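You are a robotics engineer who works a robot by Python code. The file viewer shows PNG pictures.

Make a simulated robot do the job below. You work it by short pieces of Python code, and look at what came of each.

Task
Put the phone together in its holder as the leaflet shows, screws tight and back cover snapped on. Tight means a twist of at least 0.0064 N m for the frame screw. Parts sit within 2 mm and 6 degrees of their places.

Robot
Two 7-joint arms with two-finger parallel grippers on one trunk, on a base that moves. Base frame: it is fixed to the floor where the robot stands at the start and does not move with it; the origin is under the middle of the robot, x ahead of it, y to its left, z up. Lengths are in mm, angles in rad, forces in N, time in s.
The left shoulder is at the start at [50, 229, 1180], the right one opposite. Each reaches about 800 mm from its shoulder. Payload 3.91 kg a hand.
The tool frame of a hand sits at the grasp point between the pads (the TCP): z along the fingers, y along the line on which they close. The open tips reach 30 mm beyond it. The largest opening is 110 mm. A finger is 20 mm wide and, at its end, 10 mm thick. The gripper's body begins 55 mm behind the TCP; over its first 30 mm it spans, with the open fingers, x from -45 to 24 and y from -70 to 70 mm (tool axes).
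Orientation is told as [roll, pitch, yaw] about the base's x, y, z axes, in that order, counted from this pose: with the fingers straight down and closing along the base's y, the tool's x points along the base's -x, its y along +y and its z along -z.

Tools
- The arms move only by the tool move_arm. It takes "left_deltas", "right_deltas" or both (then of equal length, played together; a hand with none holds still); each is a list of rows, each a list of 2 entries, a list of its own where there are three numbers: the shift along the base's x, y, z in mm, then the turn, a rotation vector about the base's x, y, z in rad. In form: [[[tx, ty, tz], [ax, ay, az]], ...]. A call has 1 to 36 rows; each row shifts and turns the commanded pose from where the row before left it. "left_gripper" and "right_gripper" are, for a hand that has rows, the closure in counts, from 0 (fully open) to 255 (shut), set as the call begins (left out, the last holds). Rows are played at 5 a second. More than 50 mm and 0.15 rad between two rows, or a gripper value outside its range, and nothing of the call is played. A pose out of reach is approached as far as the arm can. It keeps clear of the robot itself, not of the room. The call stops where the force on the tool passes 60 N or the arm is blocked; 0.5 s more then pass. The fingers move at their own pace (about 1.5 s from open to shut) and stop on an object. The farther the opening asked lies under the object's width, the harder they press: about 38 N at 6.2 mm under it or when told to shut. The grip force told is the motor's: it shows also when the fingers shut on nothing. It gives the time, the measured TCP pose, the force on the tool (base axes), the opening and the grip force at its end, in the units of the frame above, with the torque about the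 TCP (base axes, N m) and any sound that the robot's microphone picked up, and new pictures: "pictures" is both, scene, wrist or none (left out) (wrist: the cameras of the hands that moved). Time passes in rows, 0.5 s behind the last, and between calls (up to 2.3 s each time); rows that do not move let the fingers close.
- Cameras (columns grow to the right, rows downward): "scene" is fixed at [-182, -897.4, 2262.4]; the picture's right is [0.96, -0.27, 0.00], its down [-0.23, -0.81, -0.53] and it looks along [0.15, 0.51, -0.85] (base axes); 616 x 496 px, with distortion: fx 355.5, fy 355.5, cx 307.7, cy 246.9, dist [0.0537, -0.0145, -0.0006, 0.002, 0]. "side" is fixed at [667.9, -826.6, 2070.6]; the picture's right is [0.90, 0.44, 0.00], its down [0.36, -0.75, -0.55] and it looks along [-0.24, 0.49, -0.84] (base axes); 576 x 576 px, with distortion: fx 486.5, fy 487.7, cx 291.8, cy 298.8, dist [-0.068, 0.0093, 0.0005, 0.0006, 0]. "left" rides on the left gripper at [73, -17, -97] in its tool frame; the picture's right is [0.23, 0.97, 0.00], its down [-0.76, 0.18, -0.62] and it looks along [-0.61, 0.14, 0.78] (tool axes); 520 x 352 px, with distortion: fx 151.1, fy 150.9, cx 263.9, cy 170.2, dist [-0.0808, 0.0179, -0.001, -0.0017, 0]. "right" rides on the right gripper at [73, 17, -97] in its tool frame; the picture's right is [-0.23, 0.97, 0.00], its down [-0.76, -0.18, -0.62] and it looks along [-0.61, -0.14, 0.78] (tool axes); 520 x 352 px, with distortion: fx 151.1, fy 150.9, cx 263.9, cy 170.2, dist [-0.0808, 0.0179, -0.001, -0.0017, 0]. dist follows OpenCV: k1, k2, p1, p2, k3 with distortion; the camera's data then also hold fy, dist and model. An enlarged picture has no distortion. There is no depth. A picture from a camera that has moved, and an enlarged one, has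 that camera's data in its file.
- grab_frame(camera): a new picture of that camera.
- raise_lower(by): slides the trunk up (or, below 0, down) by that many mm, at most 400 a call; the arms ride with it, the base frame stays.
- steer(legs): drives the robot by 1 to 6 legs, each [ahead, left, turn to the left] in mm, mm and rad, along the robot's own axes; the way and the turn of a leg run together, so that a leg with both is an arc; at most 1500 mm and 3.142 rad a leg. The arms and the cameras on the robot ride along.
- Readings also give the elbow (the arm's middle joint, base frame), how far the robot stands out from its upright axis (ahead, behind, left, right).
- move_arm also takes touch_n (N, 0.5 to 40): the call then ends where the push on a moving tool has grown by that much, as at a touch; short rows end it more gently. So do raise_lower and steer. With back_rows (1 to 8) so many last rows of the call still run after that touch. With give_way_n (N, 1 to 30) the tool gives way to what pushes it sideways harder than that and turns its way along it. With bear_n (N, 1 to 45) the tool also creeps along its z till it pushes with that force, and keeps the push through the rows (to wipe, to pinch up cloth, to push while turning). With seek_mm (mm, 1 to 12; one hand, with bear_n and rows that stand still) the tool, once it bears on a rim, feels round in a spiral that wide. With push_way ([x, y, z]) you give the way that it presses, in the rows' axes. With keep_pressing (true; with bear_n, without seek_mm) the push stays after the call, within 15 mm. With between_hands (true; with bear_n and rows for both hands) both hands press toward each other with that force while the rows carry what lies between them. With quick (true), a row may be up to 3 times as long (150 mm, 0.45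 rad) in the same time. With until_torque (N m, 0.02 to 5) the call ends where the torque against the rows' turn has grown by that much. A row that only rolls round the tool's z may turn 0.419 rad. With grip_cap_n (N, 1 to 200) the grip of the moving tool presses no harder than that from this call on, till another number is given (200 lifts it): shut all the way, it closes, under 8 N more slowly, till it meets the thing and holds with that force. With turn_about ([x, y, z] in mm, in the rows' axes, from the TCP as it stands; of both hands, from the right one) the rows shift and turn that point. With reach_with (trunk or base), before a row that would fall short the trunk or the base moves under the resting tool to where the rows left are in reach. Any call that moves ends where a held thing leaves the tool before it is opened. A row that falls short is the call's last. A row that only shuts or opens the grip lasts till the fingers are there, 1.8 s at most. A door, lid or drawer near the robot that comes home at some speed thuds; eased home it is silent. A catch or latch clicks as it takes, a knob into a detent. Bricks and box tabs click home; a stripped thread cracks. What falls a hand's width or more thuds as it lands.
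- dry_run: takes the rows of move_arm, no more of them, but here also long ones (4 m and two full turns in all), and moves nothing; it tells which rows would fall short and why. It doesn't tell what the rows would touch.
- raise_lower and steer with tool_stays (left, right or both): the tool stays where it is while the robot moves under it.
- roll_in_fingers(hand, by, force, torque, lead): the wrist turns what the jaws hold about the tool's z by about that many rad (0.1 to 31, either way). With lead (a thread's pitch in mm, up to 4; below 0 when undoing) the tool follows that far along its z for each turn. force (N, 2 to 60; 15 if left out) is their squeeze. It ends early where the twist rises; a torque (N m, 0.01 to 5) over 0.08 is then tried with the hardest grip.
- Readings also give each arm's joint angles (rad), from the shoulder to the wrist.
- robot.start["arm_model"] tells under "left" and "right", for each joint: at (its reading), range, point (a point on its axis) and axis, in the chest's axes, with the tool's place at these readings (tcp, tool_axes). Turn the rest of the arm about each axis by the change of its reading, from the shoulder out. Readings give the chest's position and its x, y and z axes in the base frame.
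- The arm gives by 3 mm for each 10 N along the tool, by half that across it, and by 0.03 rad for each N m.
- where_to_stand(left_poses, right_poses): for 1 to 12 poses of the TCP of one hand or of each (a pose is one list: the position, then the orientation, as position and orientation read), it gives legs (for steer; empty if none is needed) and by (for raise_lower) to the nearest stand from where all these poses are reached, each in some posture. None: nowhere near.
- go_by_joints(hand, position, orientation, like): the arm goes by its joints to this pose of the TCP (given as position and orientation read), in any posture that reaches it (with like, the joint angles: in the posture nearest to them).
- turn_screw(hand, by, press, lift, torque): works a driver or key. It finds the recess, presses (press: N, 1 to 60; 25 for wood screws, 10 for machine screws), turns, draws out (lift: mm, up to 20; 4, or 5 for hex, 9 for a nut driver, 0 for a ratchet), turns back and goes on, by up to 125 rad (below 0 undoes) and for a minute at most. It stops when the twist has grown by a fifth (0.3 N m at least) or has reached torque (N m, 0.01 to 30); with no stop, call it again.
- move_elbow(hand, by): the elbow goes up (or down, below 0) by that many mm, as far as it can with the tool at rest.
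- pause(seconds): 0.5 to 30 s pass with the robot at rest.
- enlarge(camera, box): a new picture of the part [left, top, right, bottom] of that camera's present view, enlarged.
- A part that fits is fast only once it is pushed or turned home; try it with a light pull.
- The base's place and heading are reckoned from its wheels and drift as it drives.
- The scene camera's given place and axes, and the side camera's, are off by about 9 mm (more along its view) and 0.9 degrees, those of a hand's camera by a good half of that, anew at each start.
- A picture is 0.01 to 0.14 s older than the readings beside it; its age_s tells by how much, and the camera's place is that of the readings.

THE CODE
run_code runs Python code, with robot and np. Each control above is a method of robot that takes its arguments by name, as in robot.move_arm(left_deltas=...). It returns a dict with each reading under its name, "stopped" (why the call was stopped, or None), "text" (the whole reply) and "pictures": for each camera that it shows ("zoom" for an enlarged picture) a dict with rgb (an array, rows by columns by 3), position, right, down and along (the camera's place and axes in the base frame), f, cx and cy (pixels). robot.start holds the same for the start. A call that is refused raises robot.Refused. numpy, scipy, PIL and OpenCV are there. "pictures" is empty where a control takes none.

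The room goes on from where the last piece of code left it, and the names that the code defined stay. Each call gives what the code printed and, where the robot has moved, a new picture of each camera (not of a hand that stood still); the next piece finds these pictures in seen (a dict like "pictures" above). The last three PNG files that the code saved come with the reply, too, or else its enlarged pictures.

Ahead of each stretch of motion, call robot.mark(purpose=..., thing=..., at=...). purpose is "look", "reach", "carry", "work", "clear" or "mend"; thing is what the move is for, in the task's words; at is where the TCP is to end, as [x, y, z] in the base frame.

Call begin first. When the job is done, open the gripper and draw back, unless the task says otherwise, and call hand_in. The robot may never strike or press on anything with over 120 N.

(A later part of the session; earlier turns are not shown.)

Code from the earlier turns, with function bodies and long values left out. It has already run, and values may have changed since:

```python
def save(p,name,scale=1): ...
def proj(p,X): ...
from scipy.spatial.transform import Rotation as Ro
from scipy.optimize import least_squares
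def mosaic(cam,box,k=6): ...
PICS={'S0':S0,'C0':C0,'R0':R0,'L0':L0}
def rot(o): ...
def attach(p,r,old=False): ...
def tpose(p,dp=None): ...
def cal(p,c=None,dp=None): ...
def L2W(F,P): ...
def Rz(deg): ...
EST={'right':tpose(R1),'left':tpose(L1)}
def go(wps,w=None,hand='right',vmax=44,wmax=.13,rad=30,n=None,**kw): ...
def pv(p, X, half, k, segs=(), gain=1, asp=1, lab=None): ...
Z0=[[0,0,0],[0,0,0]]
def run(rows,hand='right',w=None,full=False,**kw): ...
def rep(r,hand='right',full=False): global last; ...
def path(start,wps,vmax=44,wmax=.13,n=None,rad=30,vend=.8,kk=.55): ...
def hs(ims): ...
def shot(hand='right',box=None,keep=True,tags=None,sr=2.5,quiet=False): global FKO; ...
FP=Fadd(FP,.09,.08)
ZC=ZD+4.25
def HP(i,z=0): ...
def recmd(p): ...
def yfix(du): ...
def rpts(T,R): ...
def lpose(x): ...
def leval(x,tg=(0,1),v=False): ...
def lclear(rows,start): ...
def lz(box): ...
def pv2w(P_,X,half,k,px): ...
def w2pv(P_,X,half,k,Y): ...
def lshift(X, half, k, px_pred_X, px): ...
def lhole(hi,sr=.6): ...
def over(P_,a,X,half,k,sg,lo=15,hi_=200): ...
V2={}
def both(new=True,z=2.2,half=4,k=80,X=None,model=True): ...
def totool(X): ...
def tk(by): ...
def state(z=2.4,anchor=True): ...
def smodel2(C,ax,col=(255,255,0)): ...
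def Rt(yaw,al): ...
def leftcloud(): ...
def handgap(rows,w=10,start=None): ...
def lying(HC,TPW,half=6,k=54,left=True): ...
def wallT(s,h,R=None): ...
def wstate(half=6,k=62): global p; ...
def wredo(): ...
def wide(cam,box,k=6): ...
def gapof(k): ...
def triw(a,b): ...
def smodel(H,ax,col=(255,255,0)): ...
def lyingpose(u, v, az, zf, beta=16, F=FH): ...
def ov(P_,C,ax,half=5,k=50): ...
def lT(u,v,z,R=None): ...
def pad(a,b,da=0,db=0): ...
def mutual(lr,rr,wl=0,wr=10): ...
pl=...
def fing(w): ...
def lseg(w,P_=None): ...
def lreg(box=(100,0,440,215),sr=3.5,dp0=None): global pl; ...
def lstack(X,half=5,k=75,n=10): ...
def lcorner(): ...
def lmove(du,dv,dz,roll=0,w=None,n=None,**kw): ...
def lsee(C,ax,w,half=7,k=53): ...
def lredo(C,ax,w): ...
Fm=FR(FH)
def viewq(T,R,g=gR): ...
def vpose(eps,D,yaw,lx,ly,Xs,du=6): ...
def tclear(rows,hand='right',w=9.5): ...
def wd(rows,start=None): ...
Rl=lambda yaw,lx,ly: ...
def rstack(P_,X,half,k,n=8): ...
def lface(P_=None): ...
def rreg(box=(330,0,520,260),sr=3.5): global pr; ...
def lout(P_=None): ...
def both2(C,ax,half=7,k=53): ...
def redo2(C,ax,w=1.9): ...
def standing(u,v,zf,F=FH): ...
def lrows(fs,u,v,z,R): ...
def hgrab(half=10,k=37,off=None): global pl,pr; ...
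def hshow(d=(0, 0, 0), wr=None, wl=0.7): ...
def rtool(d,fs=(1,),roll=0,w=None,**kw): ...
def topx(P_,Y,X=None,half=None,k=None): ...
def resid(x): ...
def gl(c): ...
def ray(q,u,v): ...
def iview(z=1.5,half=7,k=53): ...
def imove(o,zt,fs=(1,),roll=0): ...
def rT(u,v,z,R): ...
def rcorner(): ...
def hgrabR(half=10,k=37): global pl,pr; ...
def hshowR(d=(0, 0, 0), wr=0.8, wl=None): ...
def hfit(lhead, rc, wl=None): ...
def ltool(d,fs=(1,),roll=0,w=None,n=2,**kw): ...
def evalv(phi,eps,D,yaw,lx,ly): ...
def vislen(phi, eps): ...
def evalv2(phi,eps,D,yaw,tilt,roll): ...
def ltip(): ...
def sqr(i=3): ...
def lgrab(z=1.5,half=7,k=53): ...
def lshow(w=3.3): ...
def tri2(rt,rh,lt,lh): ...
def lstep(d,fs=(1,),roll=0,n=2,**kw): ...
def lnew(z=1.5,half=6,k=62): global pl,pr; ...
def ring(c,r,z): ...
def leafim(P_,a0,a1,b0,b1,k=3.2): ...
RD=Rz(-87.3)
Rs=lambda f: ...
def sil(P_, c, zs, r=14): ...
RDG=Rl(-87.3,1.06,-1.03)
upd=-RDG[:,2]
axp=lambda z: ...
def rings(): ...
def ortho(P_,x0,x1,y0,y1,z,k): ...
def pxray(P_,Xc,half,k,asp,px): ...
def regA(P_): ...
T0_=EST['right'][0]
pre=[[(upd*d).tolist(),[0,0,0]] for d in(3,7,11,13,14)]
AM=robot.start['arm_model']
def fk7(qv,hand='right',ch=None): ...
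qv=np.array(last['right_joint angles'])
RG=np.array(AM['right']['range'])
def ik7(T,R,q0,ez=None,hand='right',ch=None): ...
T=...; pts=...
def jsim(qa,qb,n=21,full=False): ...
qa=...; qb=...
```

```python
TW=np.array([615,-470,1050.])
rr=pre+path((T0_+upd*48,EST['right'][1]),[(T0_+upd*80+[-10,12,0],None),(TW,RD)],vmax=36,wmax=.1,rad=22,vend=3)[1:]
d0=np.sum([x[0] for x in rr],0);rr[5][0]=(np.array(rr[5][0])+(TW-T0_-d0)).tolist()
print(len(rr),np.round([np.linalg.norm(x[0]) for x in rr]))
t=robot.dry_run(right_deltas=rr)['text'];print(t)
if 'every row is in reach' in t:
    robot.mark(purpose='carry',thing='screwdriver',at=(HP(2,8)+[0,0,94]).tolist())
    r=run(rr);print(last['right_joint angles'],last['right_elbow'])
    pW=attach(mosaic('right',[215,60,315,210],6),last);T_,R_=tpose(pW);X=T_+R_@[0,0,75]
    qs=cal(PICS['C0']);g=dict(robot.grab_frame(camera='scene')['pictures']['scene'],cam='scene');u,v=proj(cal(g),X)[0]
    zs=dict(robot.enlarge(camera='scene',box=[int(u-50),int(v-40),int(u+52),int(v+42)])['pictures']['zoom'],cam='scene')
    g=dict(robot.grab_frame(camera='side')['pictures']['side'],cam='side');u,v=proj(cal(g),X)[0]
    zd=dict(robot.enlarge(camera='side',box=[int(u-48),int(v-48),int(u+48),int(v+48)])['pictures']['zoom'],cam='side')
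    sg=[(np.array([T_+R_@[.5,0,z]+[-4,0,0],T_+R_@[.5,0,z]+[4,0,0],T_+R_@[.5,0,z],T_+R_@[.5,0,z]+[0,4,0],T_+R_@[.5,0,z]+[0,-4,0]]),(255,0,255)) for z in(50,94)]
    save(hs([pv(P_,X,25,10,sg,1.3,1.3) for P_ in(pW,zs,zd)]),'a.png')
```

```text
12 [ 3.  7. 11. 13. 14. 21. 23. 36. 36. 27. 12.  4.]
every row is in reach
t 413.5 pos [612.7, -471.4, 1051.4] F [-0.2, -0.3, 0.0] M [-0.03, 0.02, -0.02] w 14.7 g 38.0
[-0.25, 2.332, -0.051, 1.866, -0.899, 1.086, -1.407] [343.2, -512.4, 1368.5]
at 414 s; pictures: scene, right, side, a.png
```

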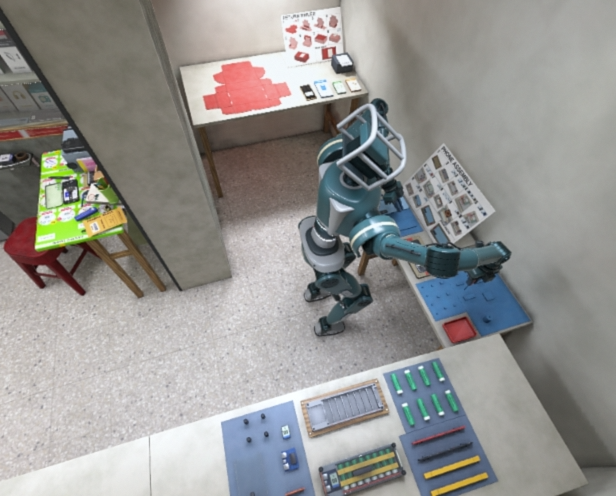

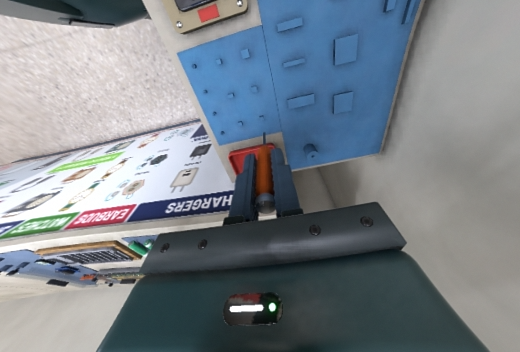

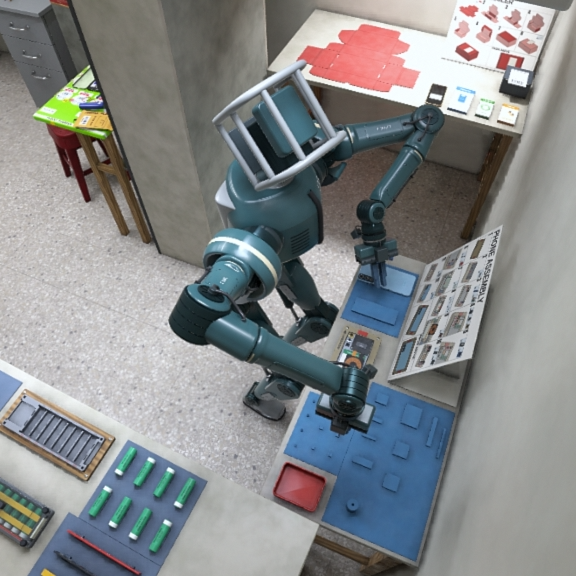

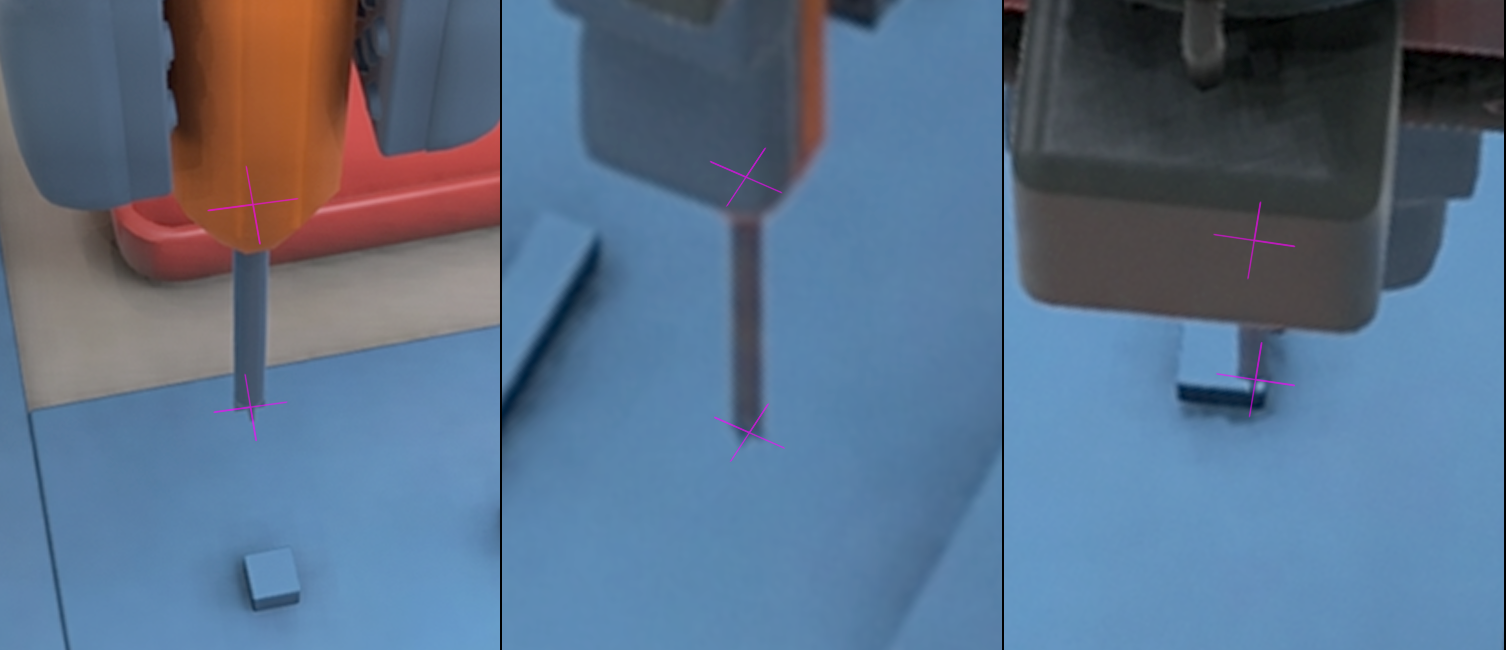

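```python
qa=np.array(last['right_joint angles']);TB=HP(2,0)+[0,-4,165]
qb,e=ik7(TB,RD,np.array([1.3,.9,-1.3,2.15,-1.66,1.66,-.4]),1165);print(TB,qb,e,jsim(qa,qb,11,True))
try:
    r=robot.go_by_joints(hand='right',position=TB.tolist(),orientation=[0,0,float(np.radians(-87.3))],like=qb.tolist());rep(r)
    print(r['stopped'],last['right_joint angles'],last['right_elbow'],last["right joints allow a turn about the tool's z of"],last['chest position'])
except robot.Refused as e: print('refused',e)
```

```text
[[ 612. -472. 1051.  612. -473.  957.    0.    0.  343. -512. 1369.]
 [ 584. -498. 1049.  585. -493.  955.    3.   38.  304. -540. 1346.]
 [ 562. -506. 1037.  563. -495.  943.    7.   62.  275. -562. 1313.]
 [ 549. -499. 1020.  549. -481.  927.   11.   75.  259. -579. 1275.]
 [ 545. -480. 1003.  543. -455.  912.   15.   83.  257. -591. 1234.]
 [ 548. -451.  990.  544. -422.  901.   18.   84.  269. -597. 1196.]
 [ 556. -417.  984.  549. -387.  895.   19.   77.  293. -598. 1166.]
 [ 566. -381.  986.  557. -353.  897.   18.   64.  327. -592. 1146.]
 [ 576. -347.  994.  567. -324.  903.   15.   46.  365. -582. 1138.]
 [ 586. -316. 1008.  579. -304.  915.    9.   24.  405. -566. 1145.]
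 [ 594. -291. 1027.  594. -291.  933.    0.    0.  442. -546. 1165.]]
[ 593.7  -291.34 1027.23] [ 1.53  1.05 -1.35  2.14 -1.49  1.74 -0.52] 5.855300587006652e-05 tipmin 895 sink 43 dev 83 tilt 19 ymin -506
t 417.4 pos [592.1, -291.6, 1026.8] F [-0.3, -0.1, -0.4] M [-0.02, 0.0, 0.0] w 14.7 g 38.0
Traceback (most recent call last):
  File "code413", line 5, in <module>
    print(r['stopped'],last['right_joint angles'],last['right_elbow'],last["right joints allow a turn about the tool's z of"],last['chest position'])
                                                                      ~~~~^^^^^^^^^^^^^^^^^^^^^^^^^^^^^^^^^^^^^^^^^^^^^^^^^^^
KeyError: "right joints allow a turn about the tool's z of"
at 417 s; pictures: scene, right, side
```

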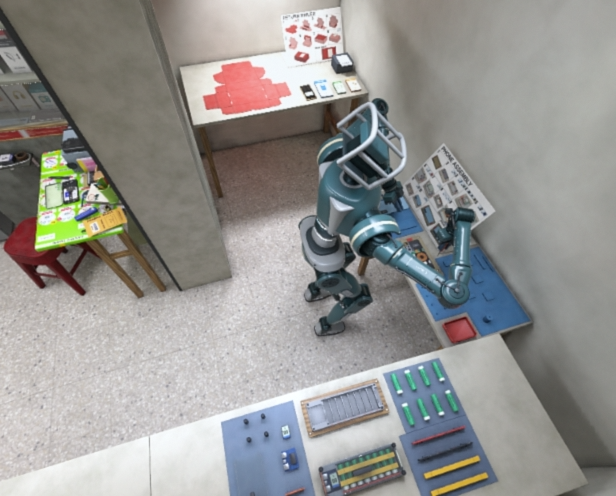

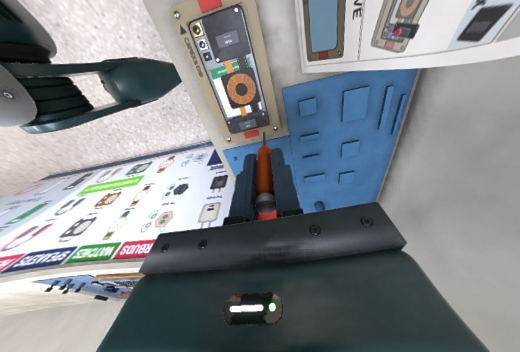

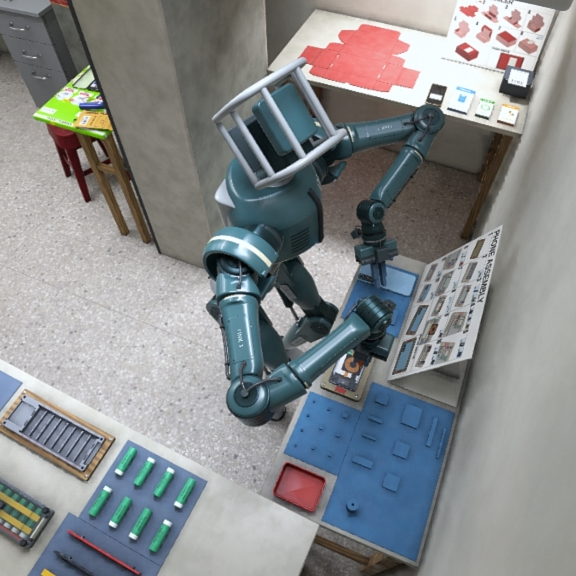

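```python
print(last['text'])
EST['right']=(np.array(last['right_position']),rot(last['right_orientation']))
p=shot();recmd(p);T_,R_=tpose(p);X=T_+R_@[.5,0,91]
a=rstack(p,X,7,53,8);V2.update(X=X,half=7,k=53,ra=a)
DT=np.array([.5,0,94.])
def dmodel(P_,DT=None):
    DT=globals()['DT'] if DT is None else DT;T_,R_=tpose(P_);t=np.linspace(0,2*np.pi,33);c=lambda z,r:T_+(np.c_[r*np.cos(t),r*np.sin(t),0*t]+DT+[0,0,z])@R_.T
    return [(c(0,.15),(255,0,255)),(c(-3,1.5),(255,0,255)),(c(-15,1.5),(255,0,255))]
lreg(box=(100,80,250,190));b=lstack(X,14,26.5,8)
save(np.vstack([over(p,a,X,7,53,dmodel(p),5,230),over(pl,b,X,14,26.5,dmodel(p),5,230)]),'a.png')
```

```text
time_s: 417.4
left_position: [539.4, 7.4, 940.1]
left_orientation: [0.0, -0.608, -0.784]
left_force: [0.0, 0.5, -0.6]
left_moment: [0.01, 0.01, 0.0]
left_gripper_width: 8.7
left_grip_force: 0.0
left_joint angles: [1.751, 0.693, -2.108, 2.503, -2.466, 0.969, -1.812]
left_elbow: [511.3, 357.1, 1204.9]
right_position: [592.1, -291.6, 1026.8]
right_orientation: [-0.001, -0.001, -1.527]
right_force: [-0.3, -0.1, -0.4]
right_moment: [-0.02, 0.0, 0.0]
right_gripper_width: 14.7
right_grip_force: 38.0
right_joint angles: [1.468, 1.049, -1.288, 2.143, -1.511, 1.763, -0.513]
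right_elbow: [439.5, -544.5, 1158.3]
trunk travel left (down, up): [-387.0, 116.0]
robot x, y, heading: [217.5, -61.4, 0.012]
stands out: [431.0, 295.0, 484.0, 553.0]
chest position: [216.4, -59.5, 1171.0]
chest axes: [[1.0, 0.0091, 0.0001], [-0.0091, 1.0, -0.0001], [-0.0001, 0.0001, 1.0]]
R272 n 32 med 0.15 TCP [ 593.52 -290.91 1027.33] -fk [-0.14  0.63 -0.63] vs aim [1.42 0.69 0.53] e [-20.73 178.77 -26.82]
left n 26 med 0.13 dp [ 1.1  -0.27 -0.46] [-0.07 -0.1  -0.03] TCP [539.93   6.37 939.66]
at 417 s; pictures: a.png
```

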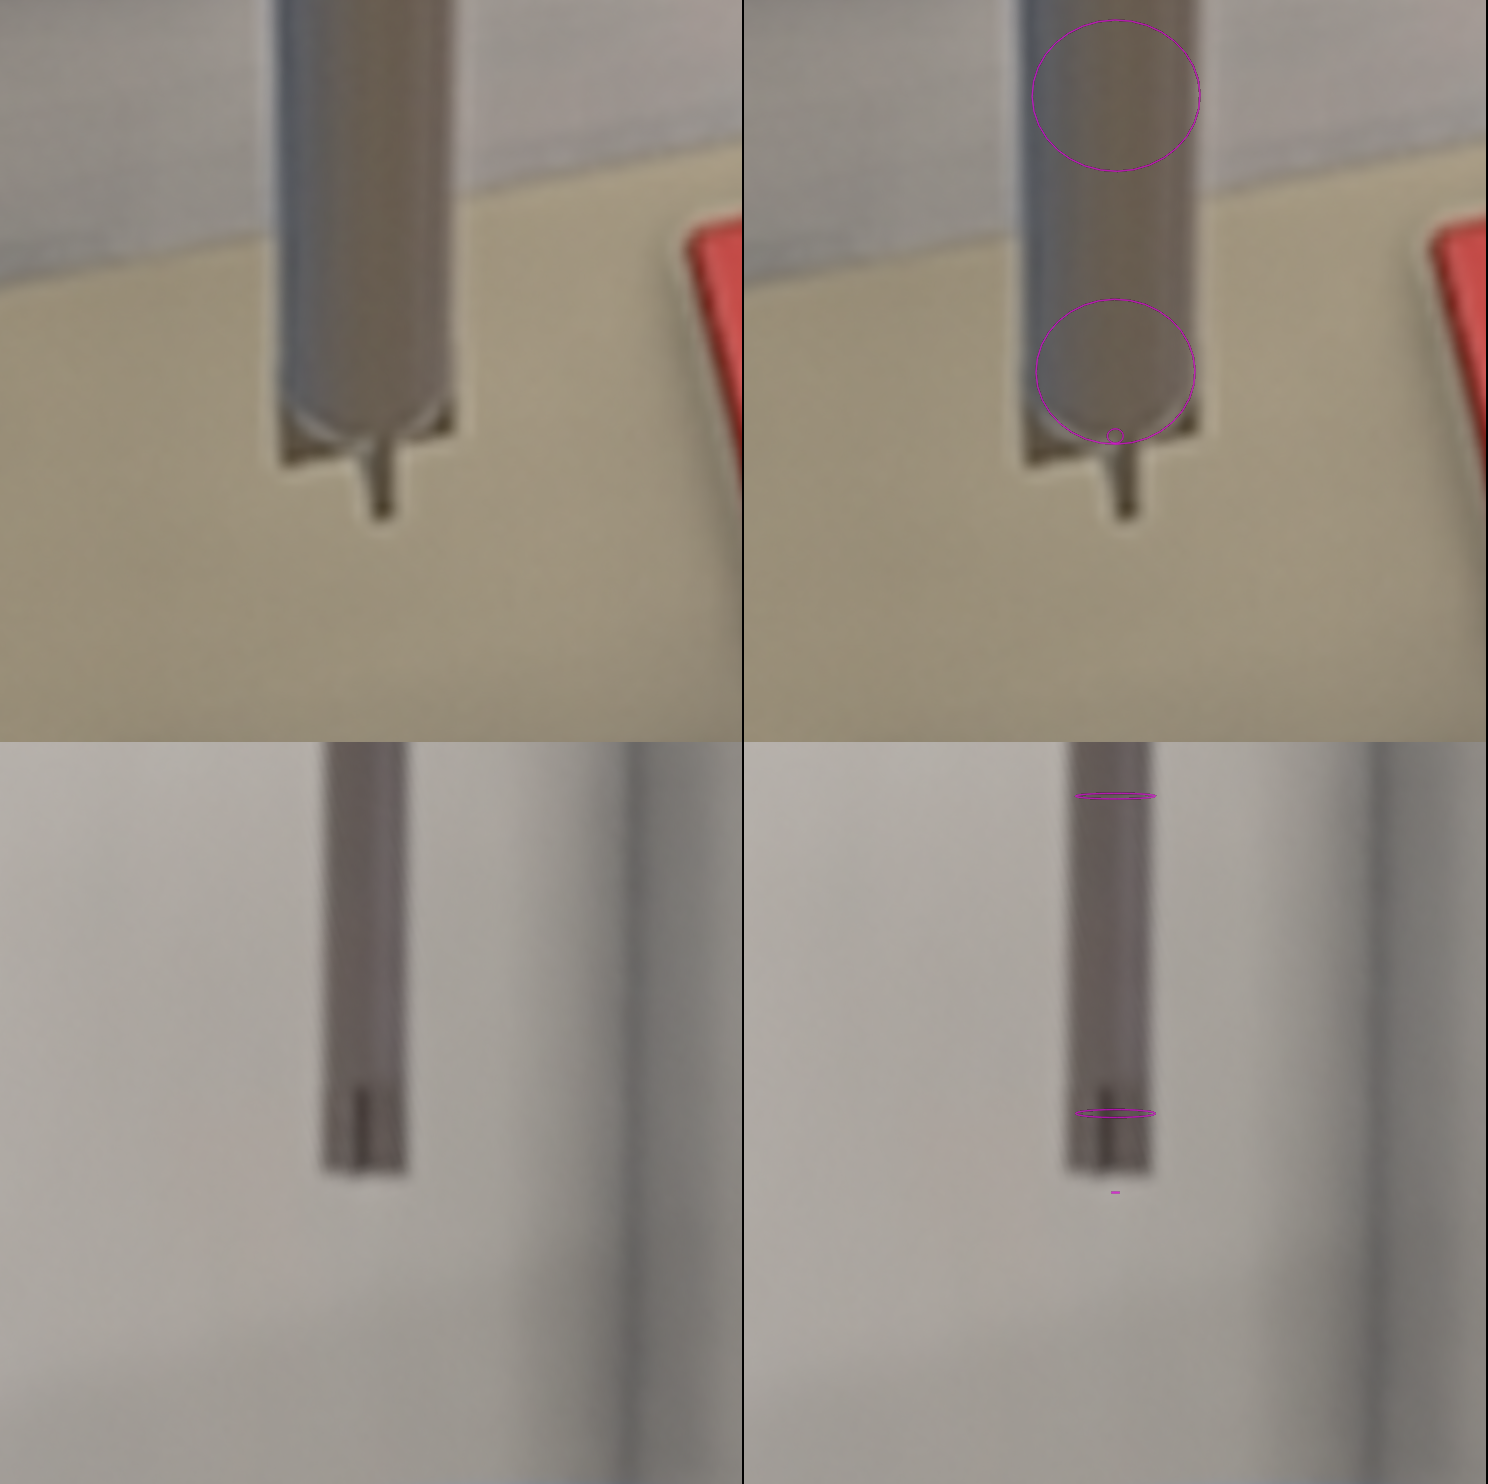

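```python
def f(d): Y=T_+R_@d;return np.r_[topx(p,Y,X,7,53)-(367,440),.5*(topx(pl,Y,X,14,26.5)-(365,431))]
s=least_squares(f,DT);DT=s.x;print(DT,s.fun)
ZHD=2.45
def dT(i,h,R=None): R=RD if R is None else R;return HP(i,ZHD+h)-R@DT
def dsee(i,left=True):
    global p
    p=shot();T_,R_=tpose(p);o=Fm.T@(T_+R_@DT-HP(i,ZHD));print('tip vs head top',o,'tilt',np.degrees(Ro.from_matrix(R_@Rz(np.degrees(np.arctan2(-R_[1,0],-R_[0,0]))).T).as_rotvec()).round(2),'yaw',np.degrees(np.arctan2(-R_[1,0],-R_[0,0])).round(1))
    X=HP(i,3.5);a=rstack(p,X,7,53,6);sg=dmodel(p)+smodel2(HP(i,ZHD-.68),[0,0,-1.])[:2];ims=[over(p,a,X,7,53,sg,8,210)]
    if left: lreg(box=(100,80,250,190));ims.append(over(pl,lstack(X,9,41.25,8),X,9,41.25,sg,8,210))
    save(np.vstack(ims),'a.png');return o
EST['right']=tpose(p)
r=go([(dT(2,22),RD),(dT(2,5.5),RD)],vmax=24,n=1);o=dsee(2)
```

```text
[ 0.9   0.16 93.26] [ 0.16 -0.12 -0.76  0.19]
t 419.3 pos [593.6, -289.2, 963.3] F [0.3, -0.6, -0.4] M [0.0, -0.01, 0.03] w 14.7 g 38.0
R273 n 27 med 0.16 TCP [ 593.96 -288.73  963.64] -fk [ 0.56 -0.07  0.24] vs aim [ 0.37 -0.49  0.2 ] e [ 1.12  0.76 -0.5 ]
tip vs head top [0.62 0.21 5.7 ] tilt [-0.07  0.08 -0.  ] yaw -87.1
left n 26 med 0.14 dp [ 1.05 -0.32 -0.29] [-0.07 -0.11 -0.04] TCP [540.07   6.32 939.84]
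at 419 s; pictures: scene, right, side, a.png
```

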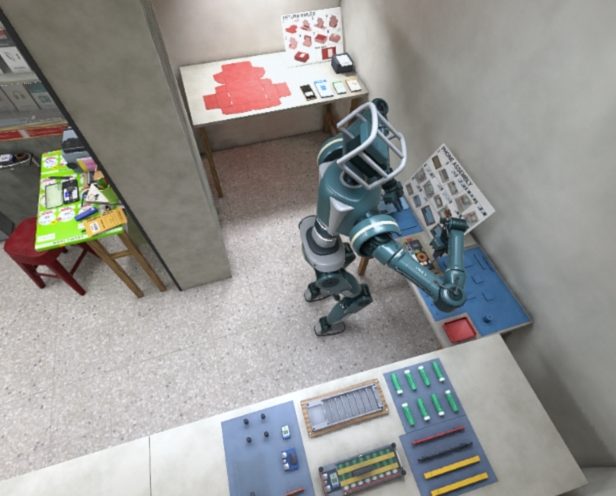

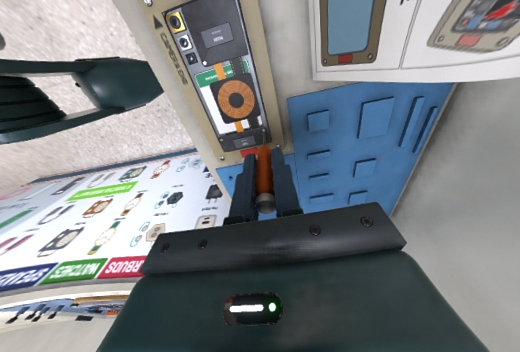

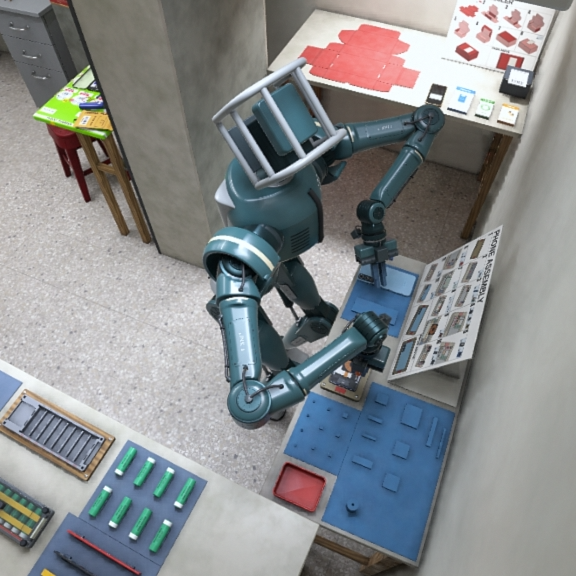

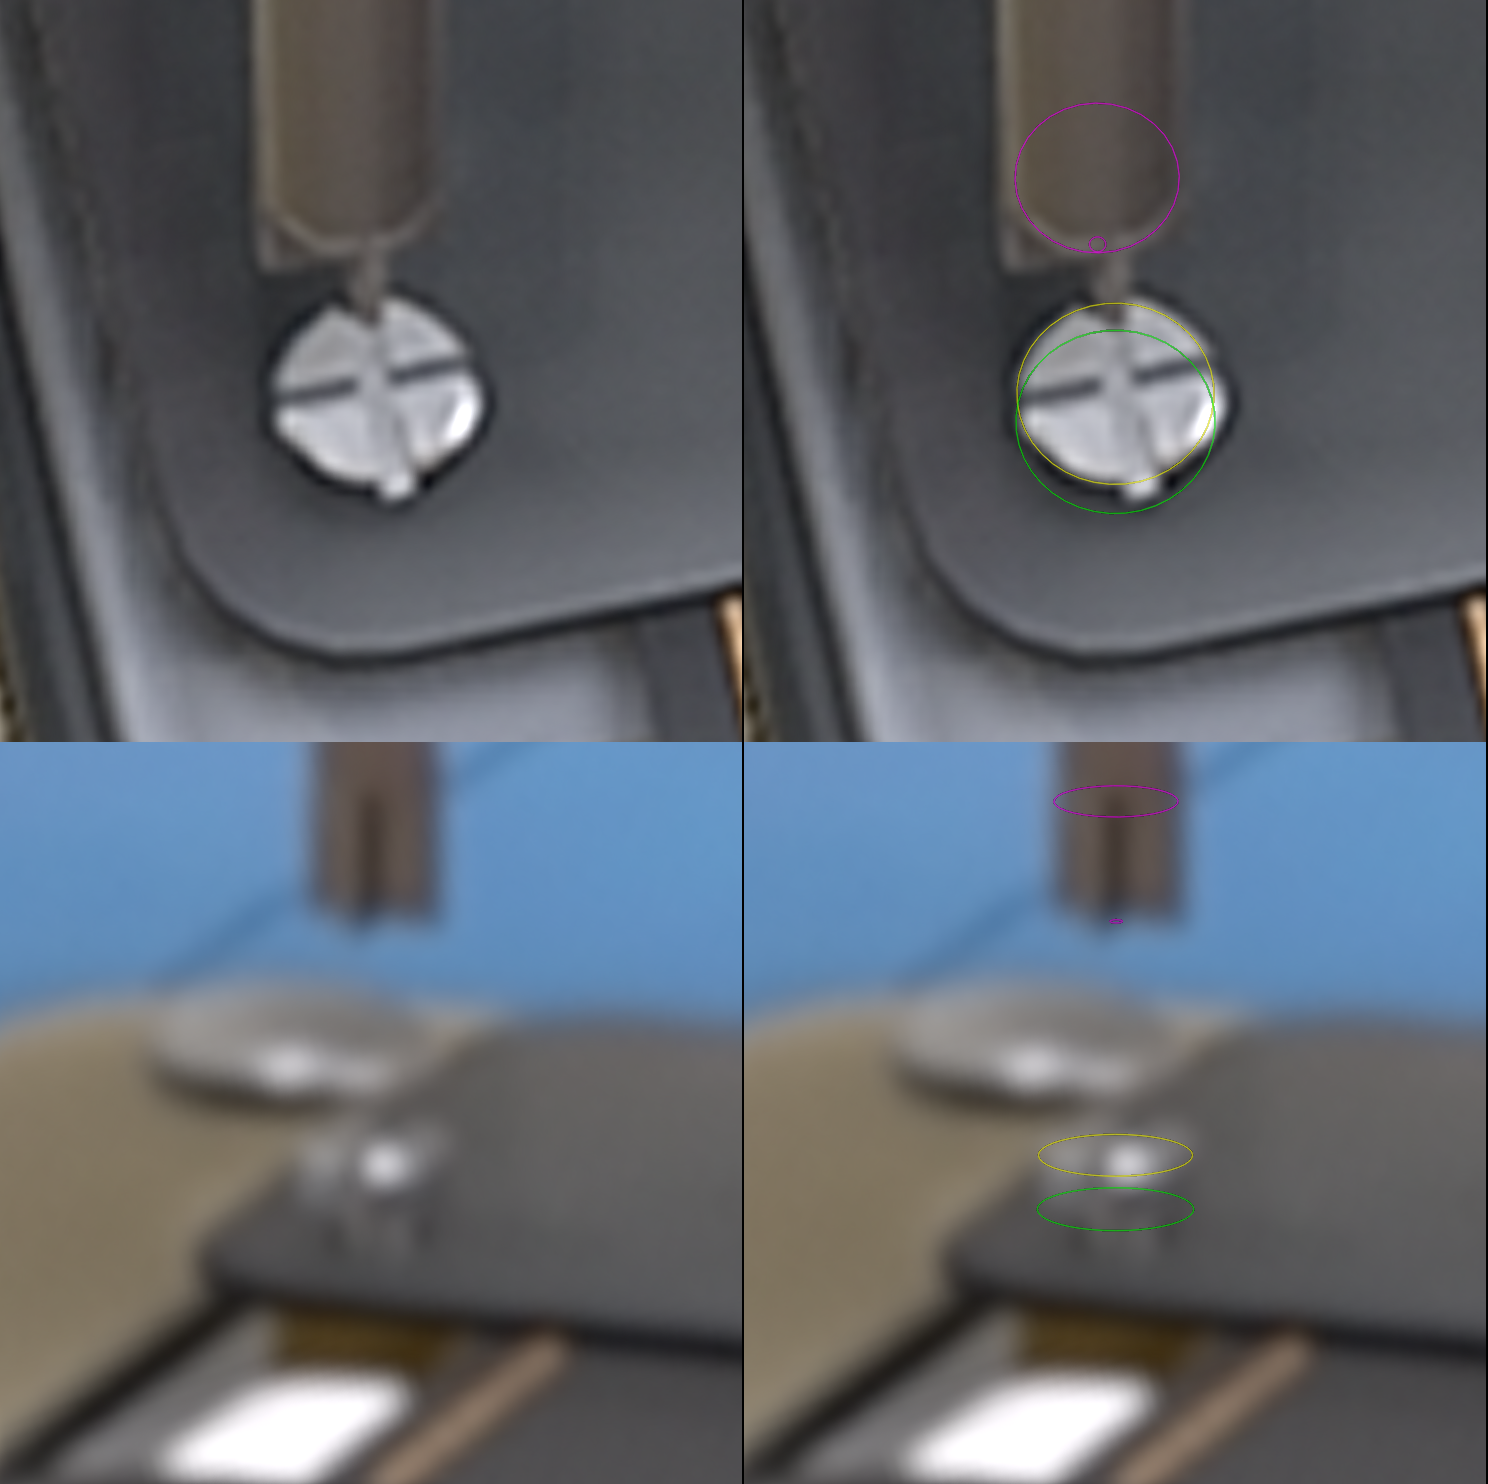

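```python
robot.mark(purpose='work',thing='frame screw',at=dT(2,-2).tolist())
r=robot.turn_screw(hand='right',by=40,press=10,lift=4,torque=0.01);rep(r);print(r['text']);TSR=[r]
o=dsee(2)
```

```text
t 492.2 pos [596.8, -288.6, 956.2] F [-0.1, 0.7, 0.7] M [0.0, -0.03, -0.01] w 14.7 g 37.9 STOP the twist has grown
    ['turned: 0.0']
time_s: 492.2
left_position: [539.5, 7.4, 940.2]
left_orientation: [0.0, -0.608, -0.784]
left_force: [-0.3, 0.7, 0.2]
left_moment: [-0.03, -0.01, 0.02]
left_gripper_width: 8.7
left_grip_force: 0.0
left_joint angles: [1.761, 0.695, -2.103, 2.506, -2.452, 0.969, -1.813]
left_elbow: [509.6, 359.8, 1204.5]
right_position: [596.8, -288.6, 956.2]
right_orientation: [0.0, 0.004, 2.53]
right_force: [-0.1, 0.7, 0.7]
right_moment: [0.0, -0.03, -0.01]
right_gripper_width: 14.7
right_grip_force: 37.9
right_joint angles: [1.093, 1.004, -1.093, 2.138, -1.754, 1.758, 1.679]
right_elbow: [437.4, -537.8, 1090.1]
trunk travel left (down, up): [-389.0, 114.0]
robot x, y, heading: [217.5, -61.5, 0.012]
stands out: [451.0, 295.0, 484.0, 549.0]
chest position: [217.2, -57.3, 1169.7]
chest axes: [[1.0, 0.0091, 0.0001], [-0.0091, 1.0, 0.0], [-0.0001, 0.0, 1.0]]
turned: 0.0
stopped: the twist has grown
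   (trunk moved)
R274 n 48 med 0.28 TCP [ 597.57 -287.71  955.98] -fk [0.32 0.55 0.2 ] vs aim [ 3.99  0.54 -7.46] e [ 4.74  1.79 -8.16]
tip vs head top [ 1.4   4.76 -1.96] tilt [-0.1  -0.19  0.  ] yaw 144.9
left n 26 med 0.16 dp [ 1.14 -0.31 -0.43] [-0.07 -0.1  -0.04] TCP [540.07   6.32 939.8 ]
at 492 s; pictures: scene, right, side, a.png
```

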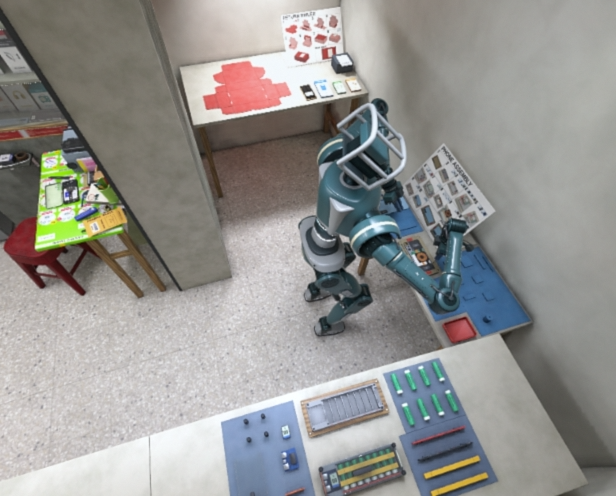

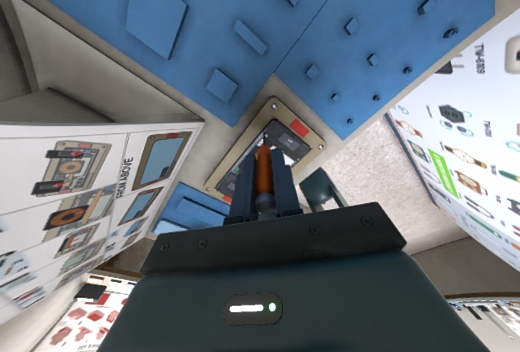

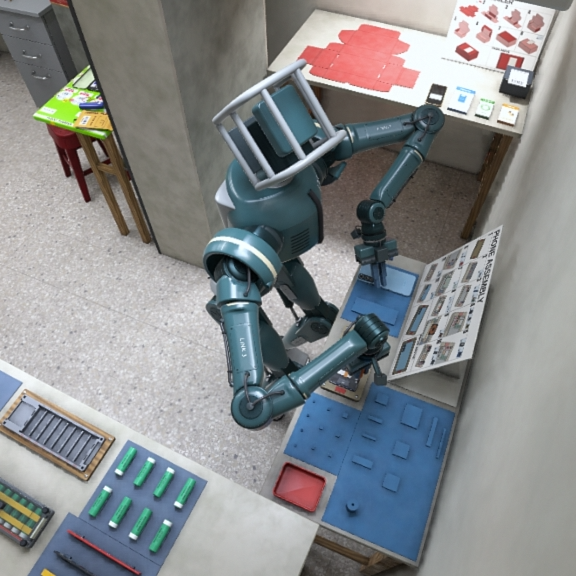

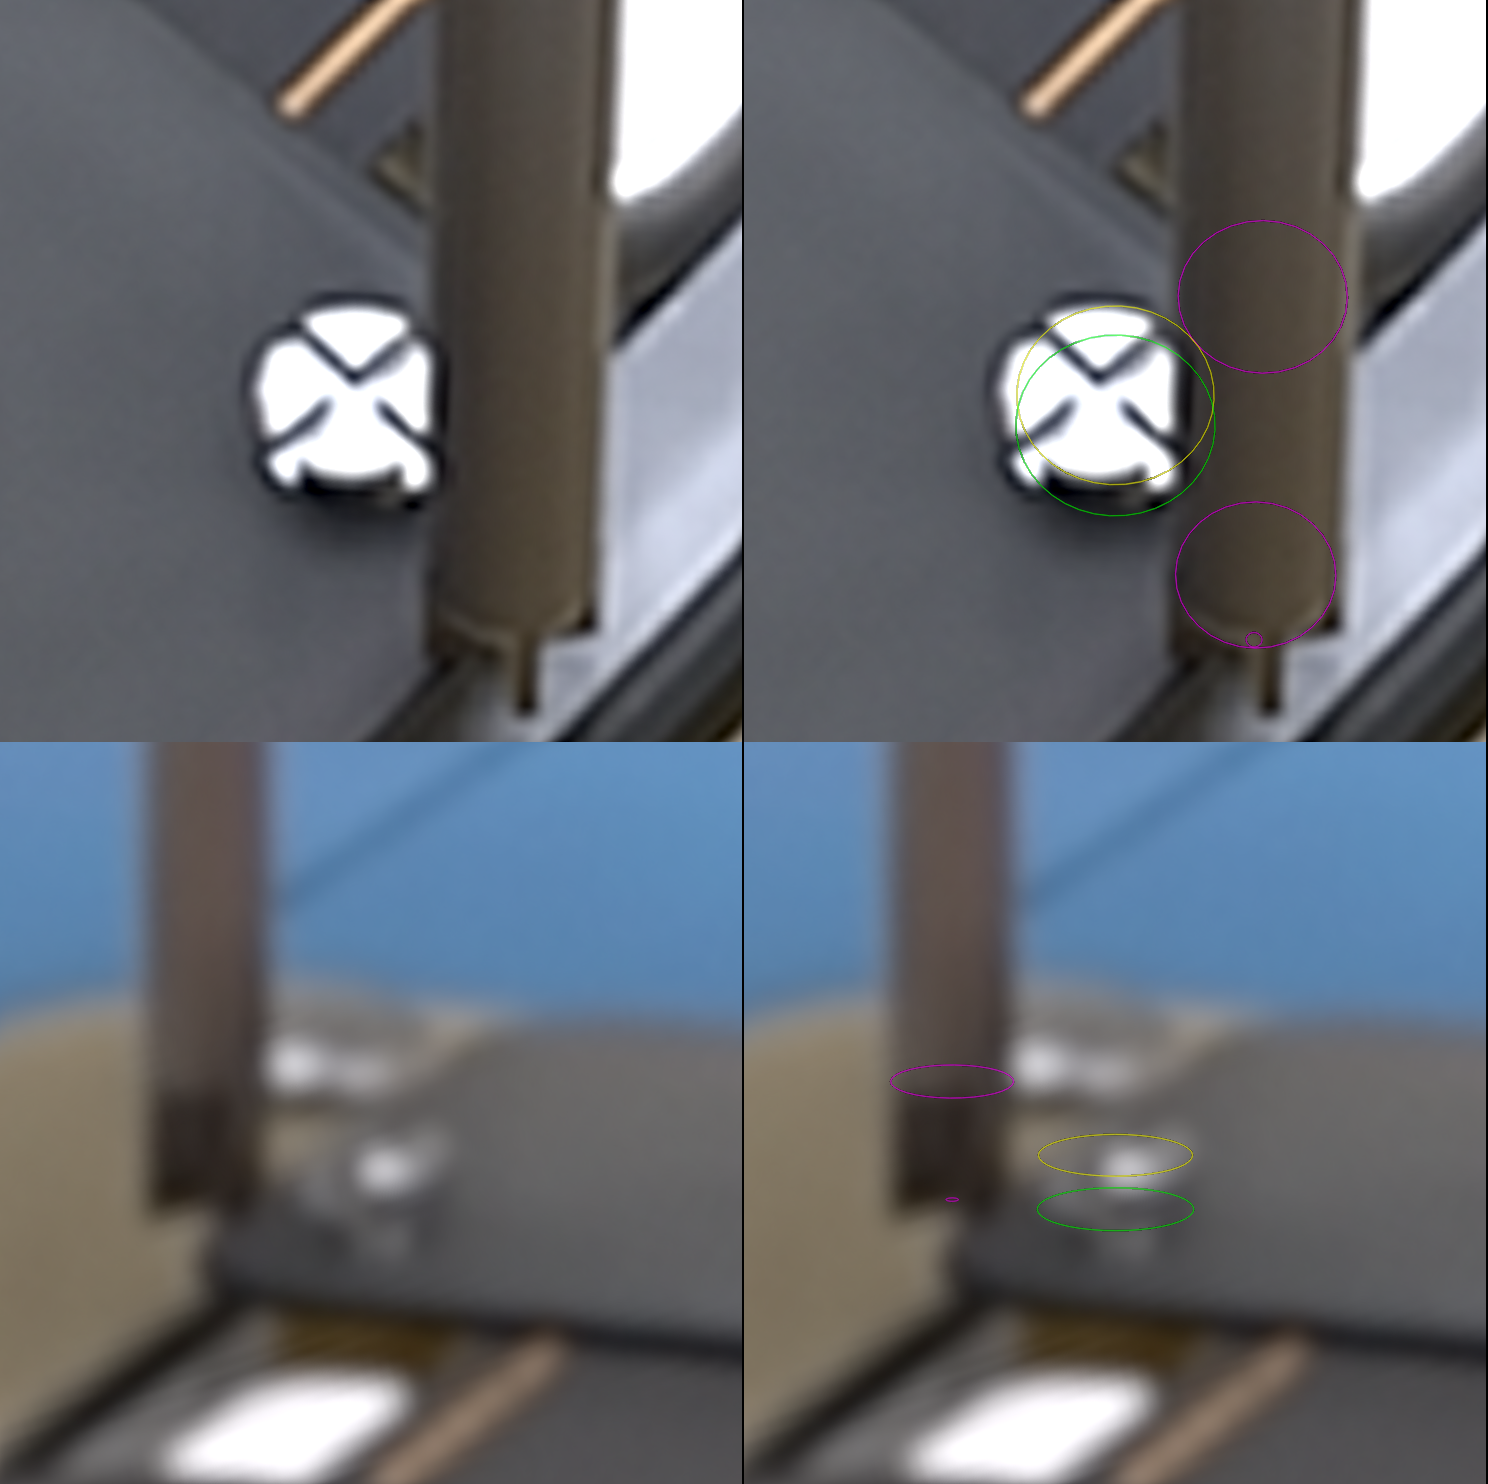

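```python
g=robot.grab_frame(camera='right');print([k for k in g if k!='pictures']);print(g['text'][:600])
X=L2W(FP,[55,20,ZC])[0];save(hs([pv(p,X,30,12,(),1.3)]),'a.png')
```

```text
['stopped', 'text', 'taken']
taken
at 492 s; pictures: a.png
```

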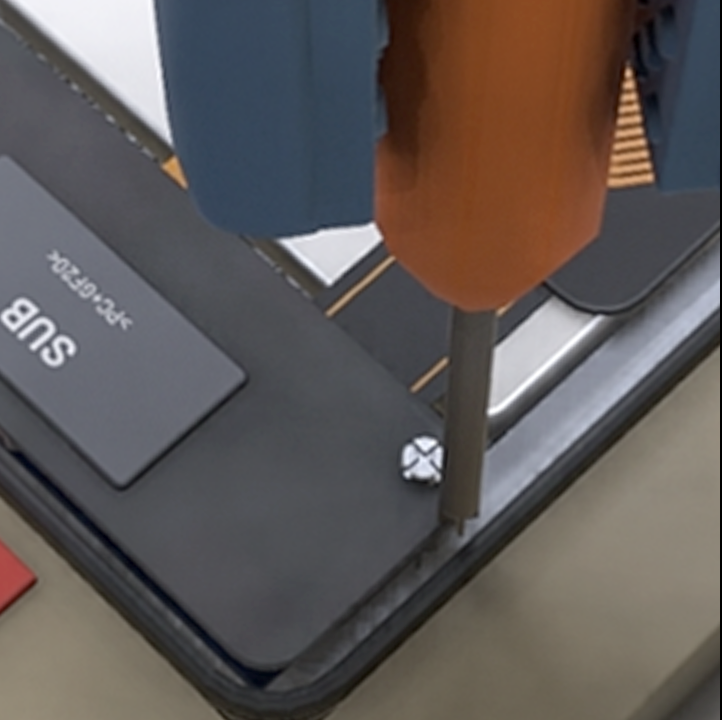

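```python
def yawof(R): return np.degrees(np.arctan2(-R[1,0],-R[0,0]))
def rollrows(a,z,mx=.40,soft=True):
    n=int(np.ceil(abs(a)/mx))+(1 if soft and abs(a)>.8 else 0);w=np.ones(n)
    if soft and abs(a)>.8: w[0]=w[-1]=.5
    return [[[0,0,0],(z*a*x/w.sum()).tolist()] for x in w]
robot.mark(purpose='mend',thing='frame screw',at=dT(2,2,Rz(2.7)).tolist())
T_,R_=tpose(p);RD0=Rz(2.7);zt=R_[:,2]
a=-np.radians((2.7-yawof(R_))%360);R1=Ro.from_rotvec(zt*a).as_matrix()@R_;T1=T_+[0,0,6]
rows=[[[0,0,2],[0,0,0]],[[0,0,4],[0,0,0]]]+rollrows(a,zt)
D=dT(2,2.2,RD0)-T1;aa=Ro.from_matrix(RD0@R1.T).as_rotvec();rows+=[[(D*f).tolist(),(aa*f).tolist()] for f in(.5,.35,.15)]+[Z0]*2
print(len(rows),D,aa);t=robot.dry_run(right_deltas=rows)['text'];print(t)
EST['right']=(T_,R_)
if 'every row is in reach' in t:
    r=run(rows);print(last['right_joint angles']);o=dsee(2)
```

```text
18 [-2.97  0.25 -1.84] [ 0.  0. -0.]
every row is in reach
t 496.1 pos [593.9, -287.5, 959.3] F [-0.4, 0.05, -0.41] M [0.01, -0.01, 0.0] w 14.7 g 38.0
[1.222, 1.035, -1.227, 2.154, -1.696, 1.703, -2.1]
R275 n 52 med 0.18 TCP [ 593.57 -287.56  960.06] -fk [ 0.3  -0.79 -1.81] vs aim [-1.04 -0.11 -0.07] e [ 3.7   1.68 -8.23]
tip vs head top [ 0.37 -1.13  2.13] tilt [-0.19  0.04  0.  ] yaw 2.7
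left n 26 med 0.16 dp [ 1.06 -0.21 -0.36] [-0.07 -0.11 -0.04] TCP [540.09   6.33 939.86]
at 496 s; pictures: scene, right, side, a.png
```

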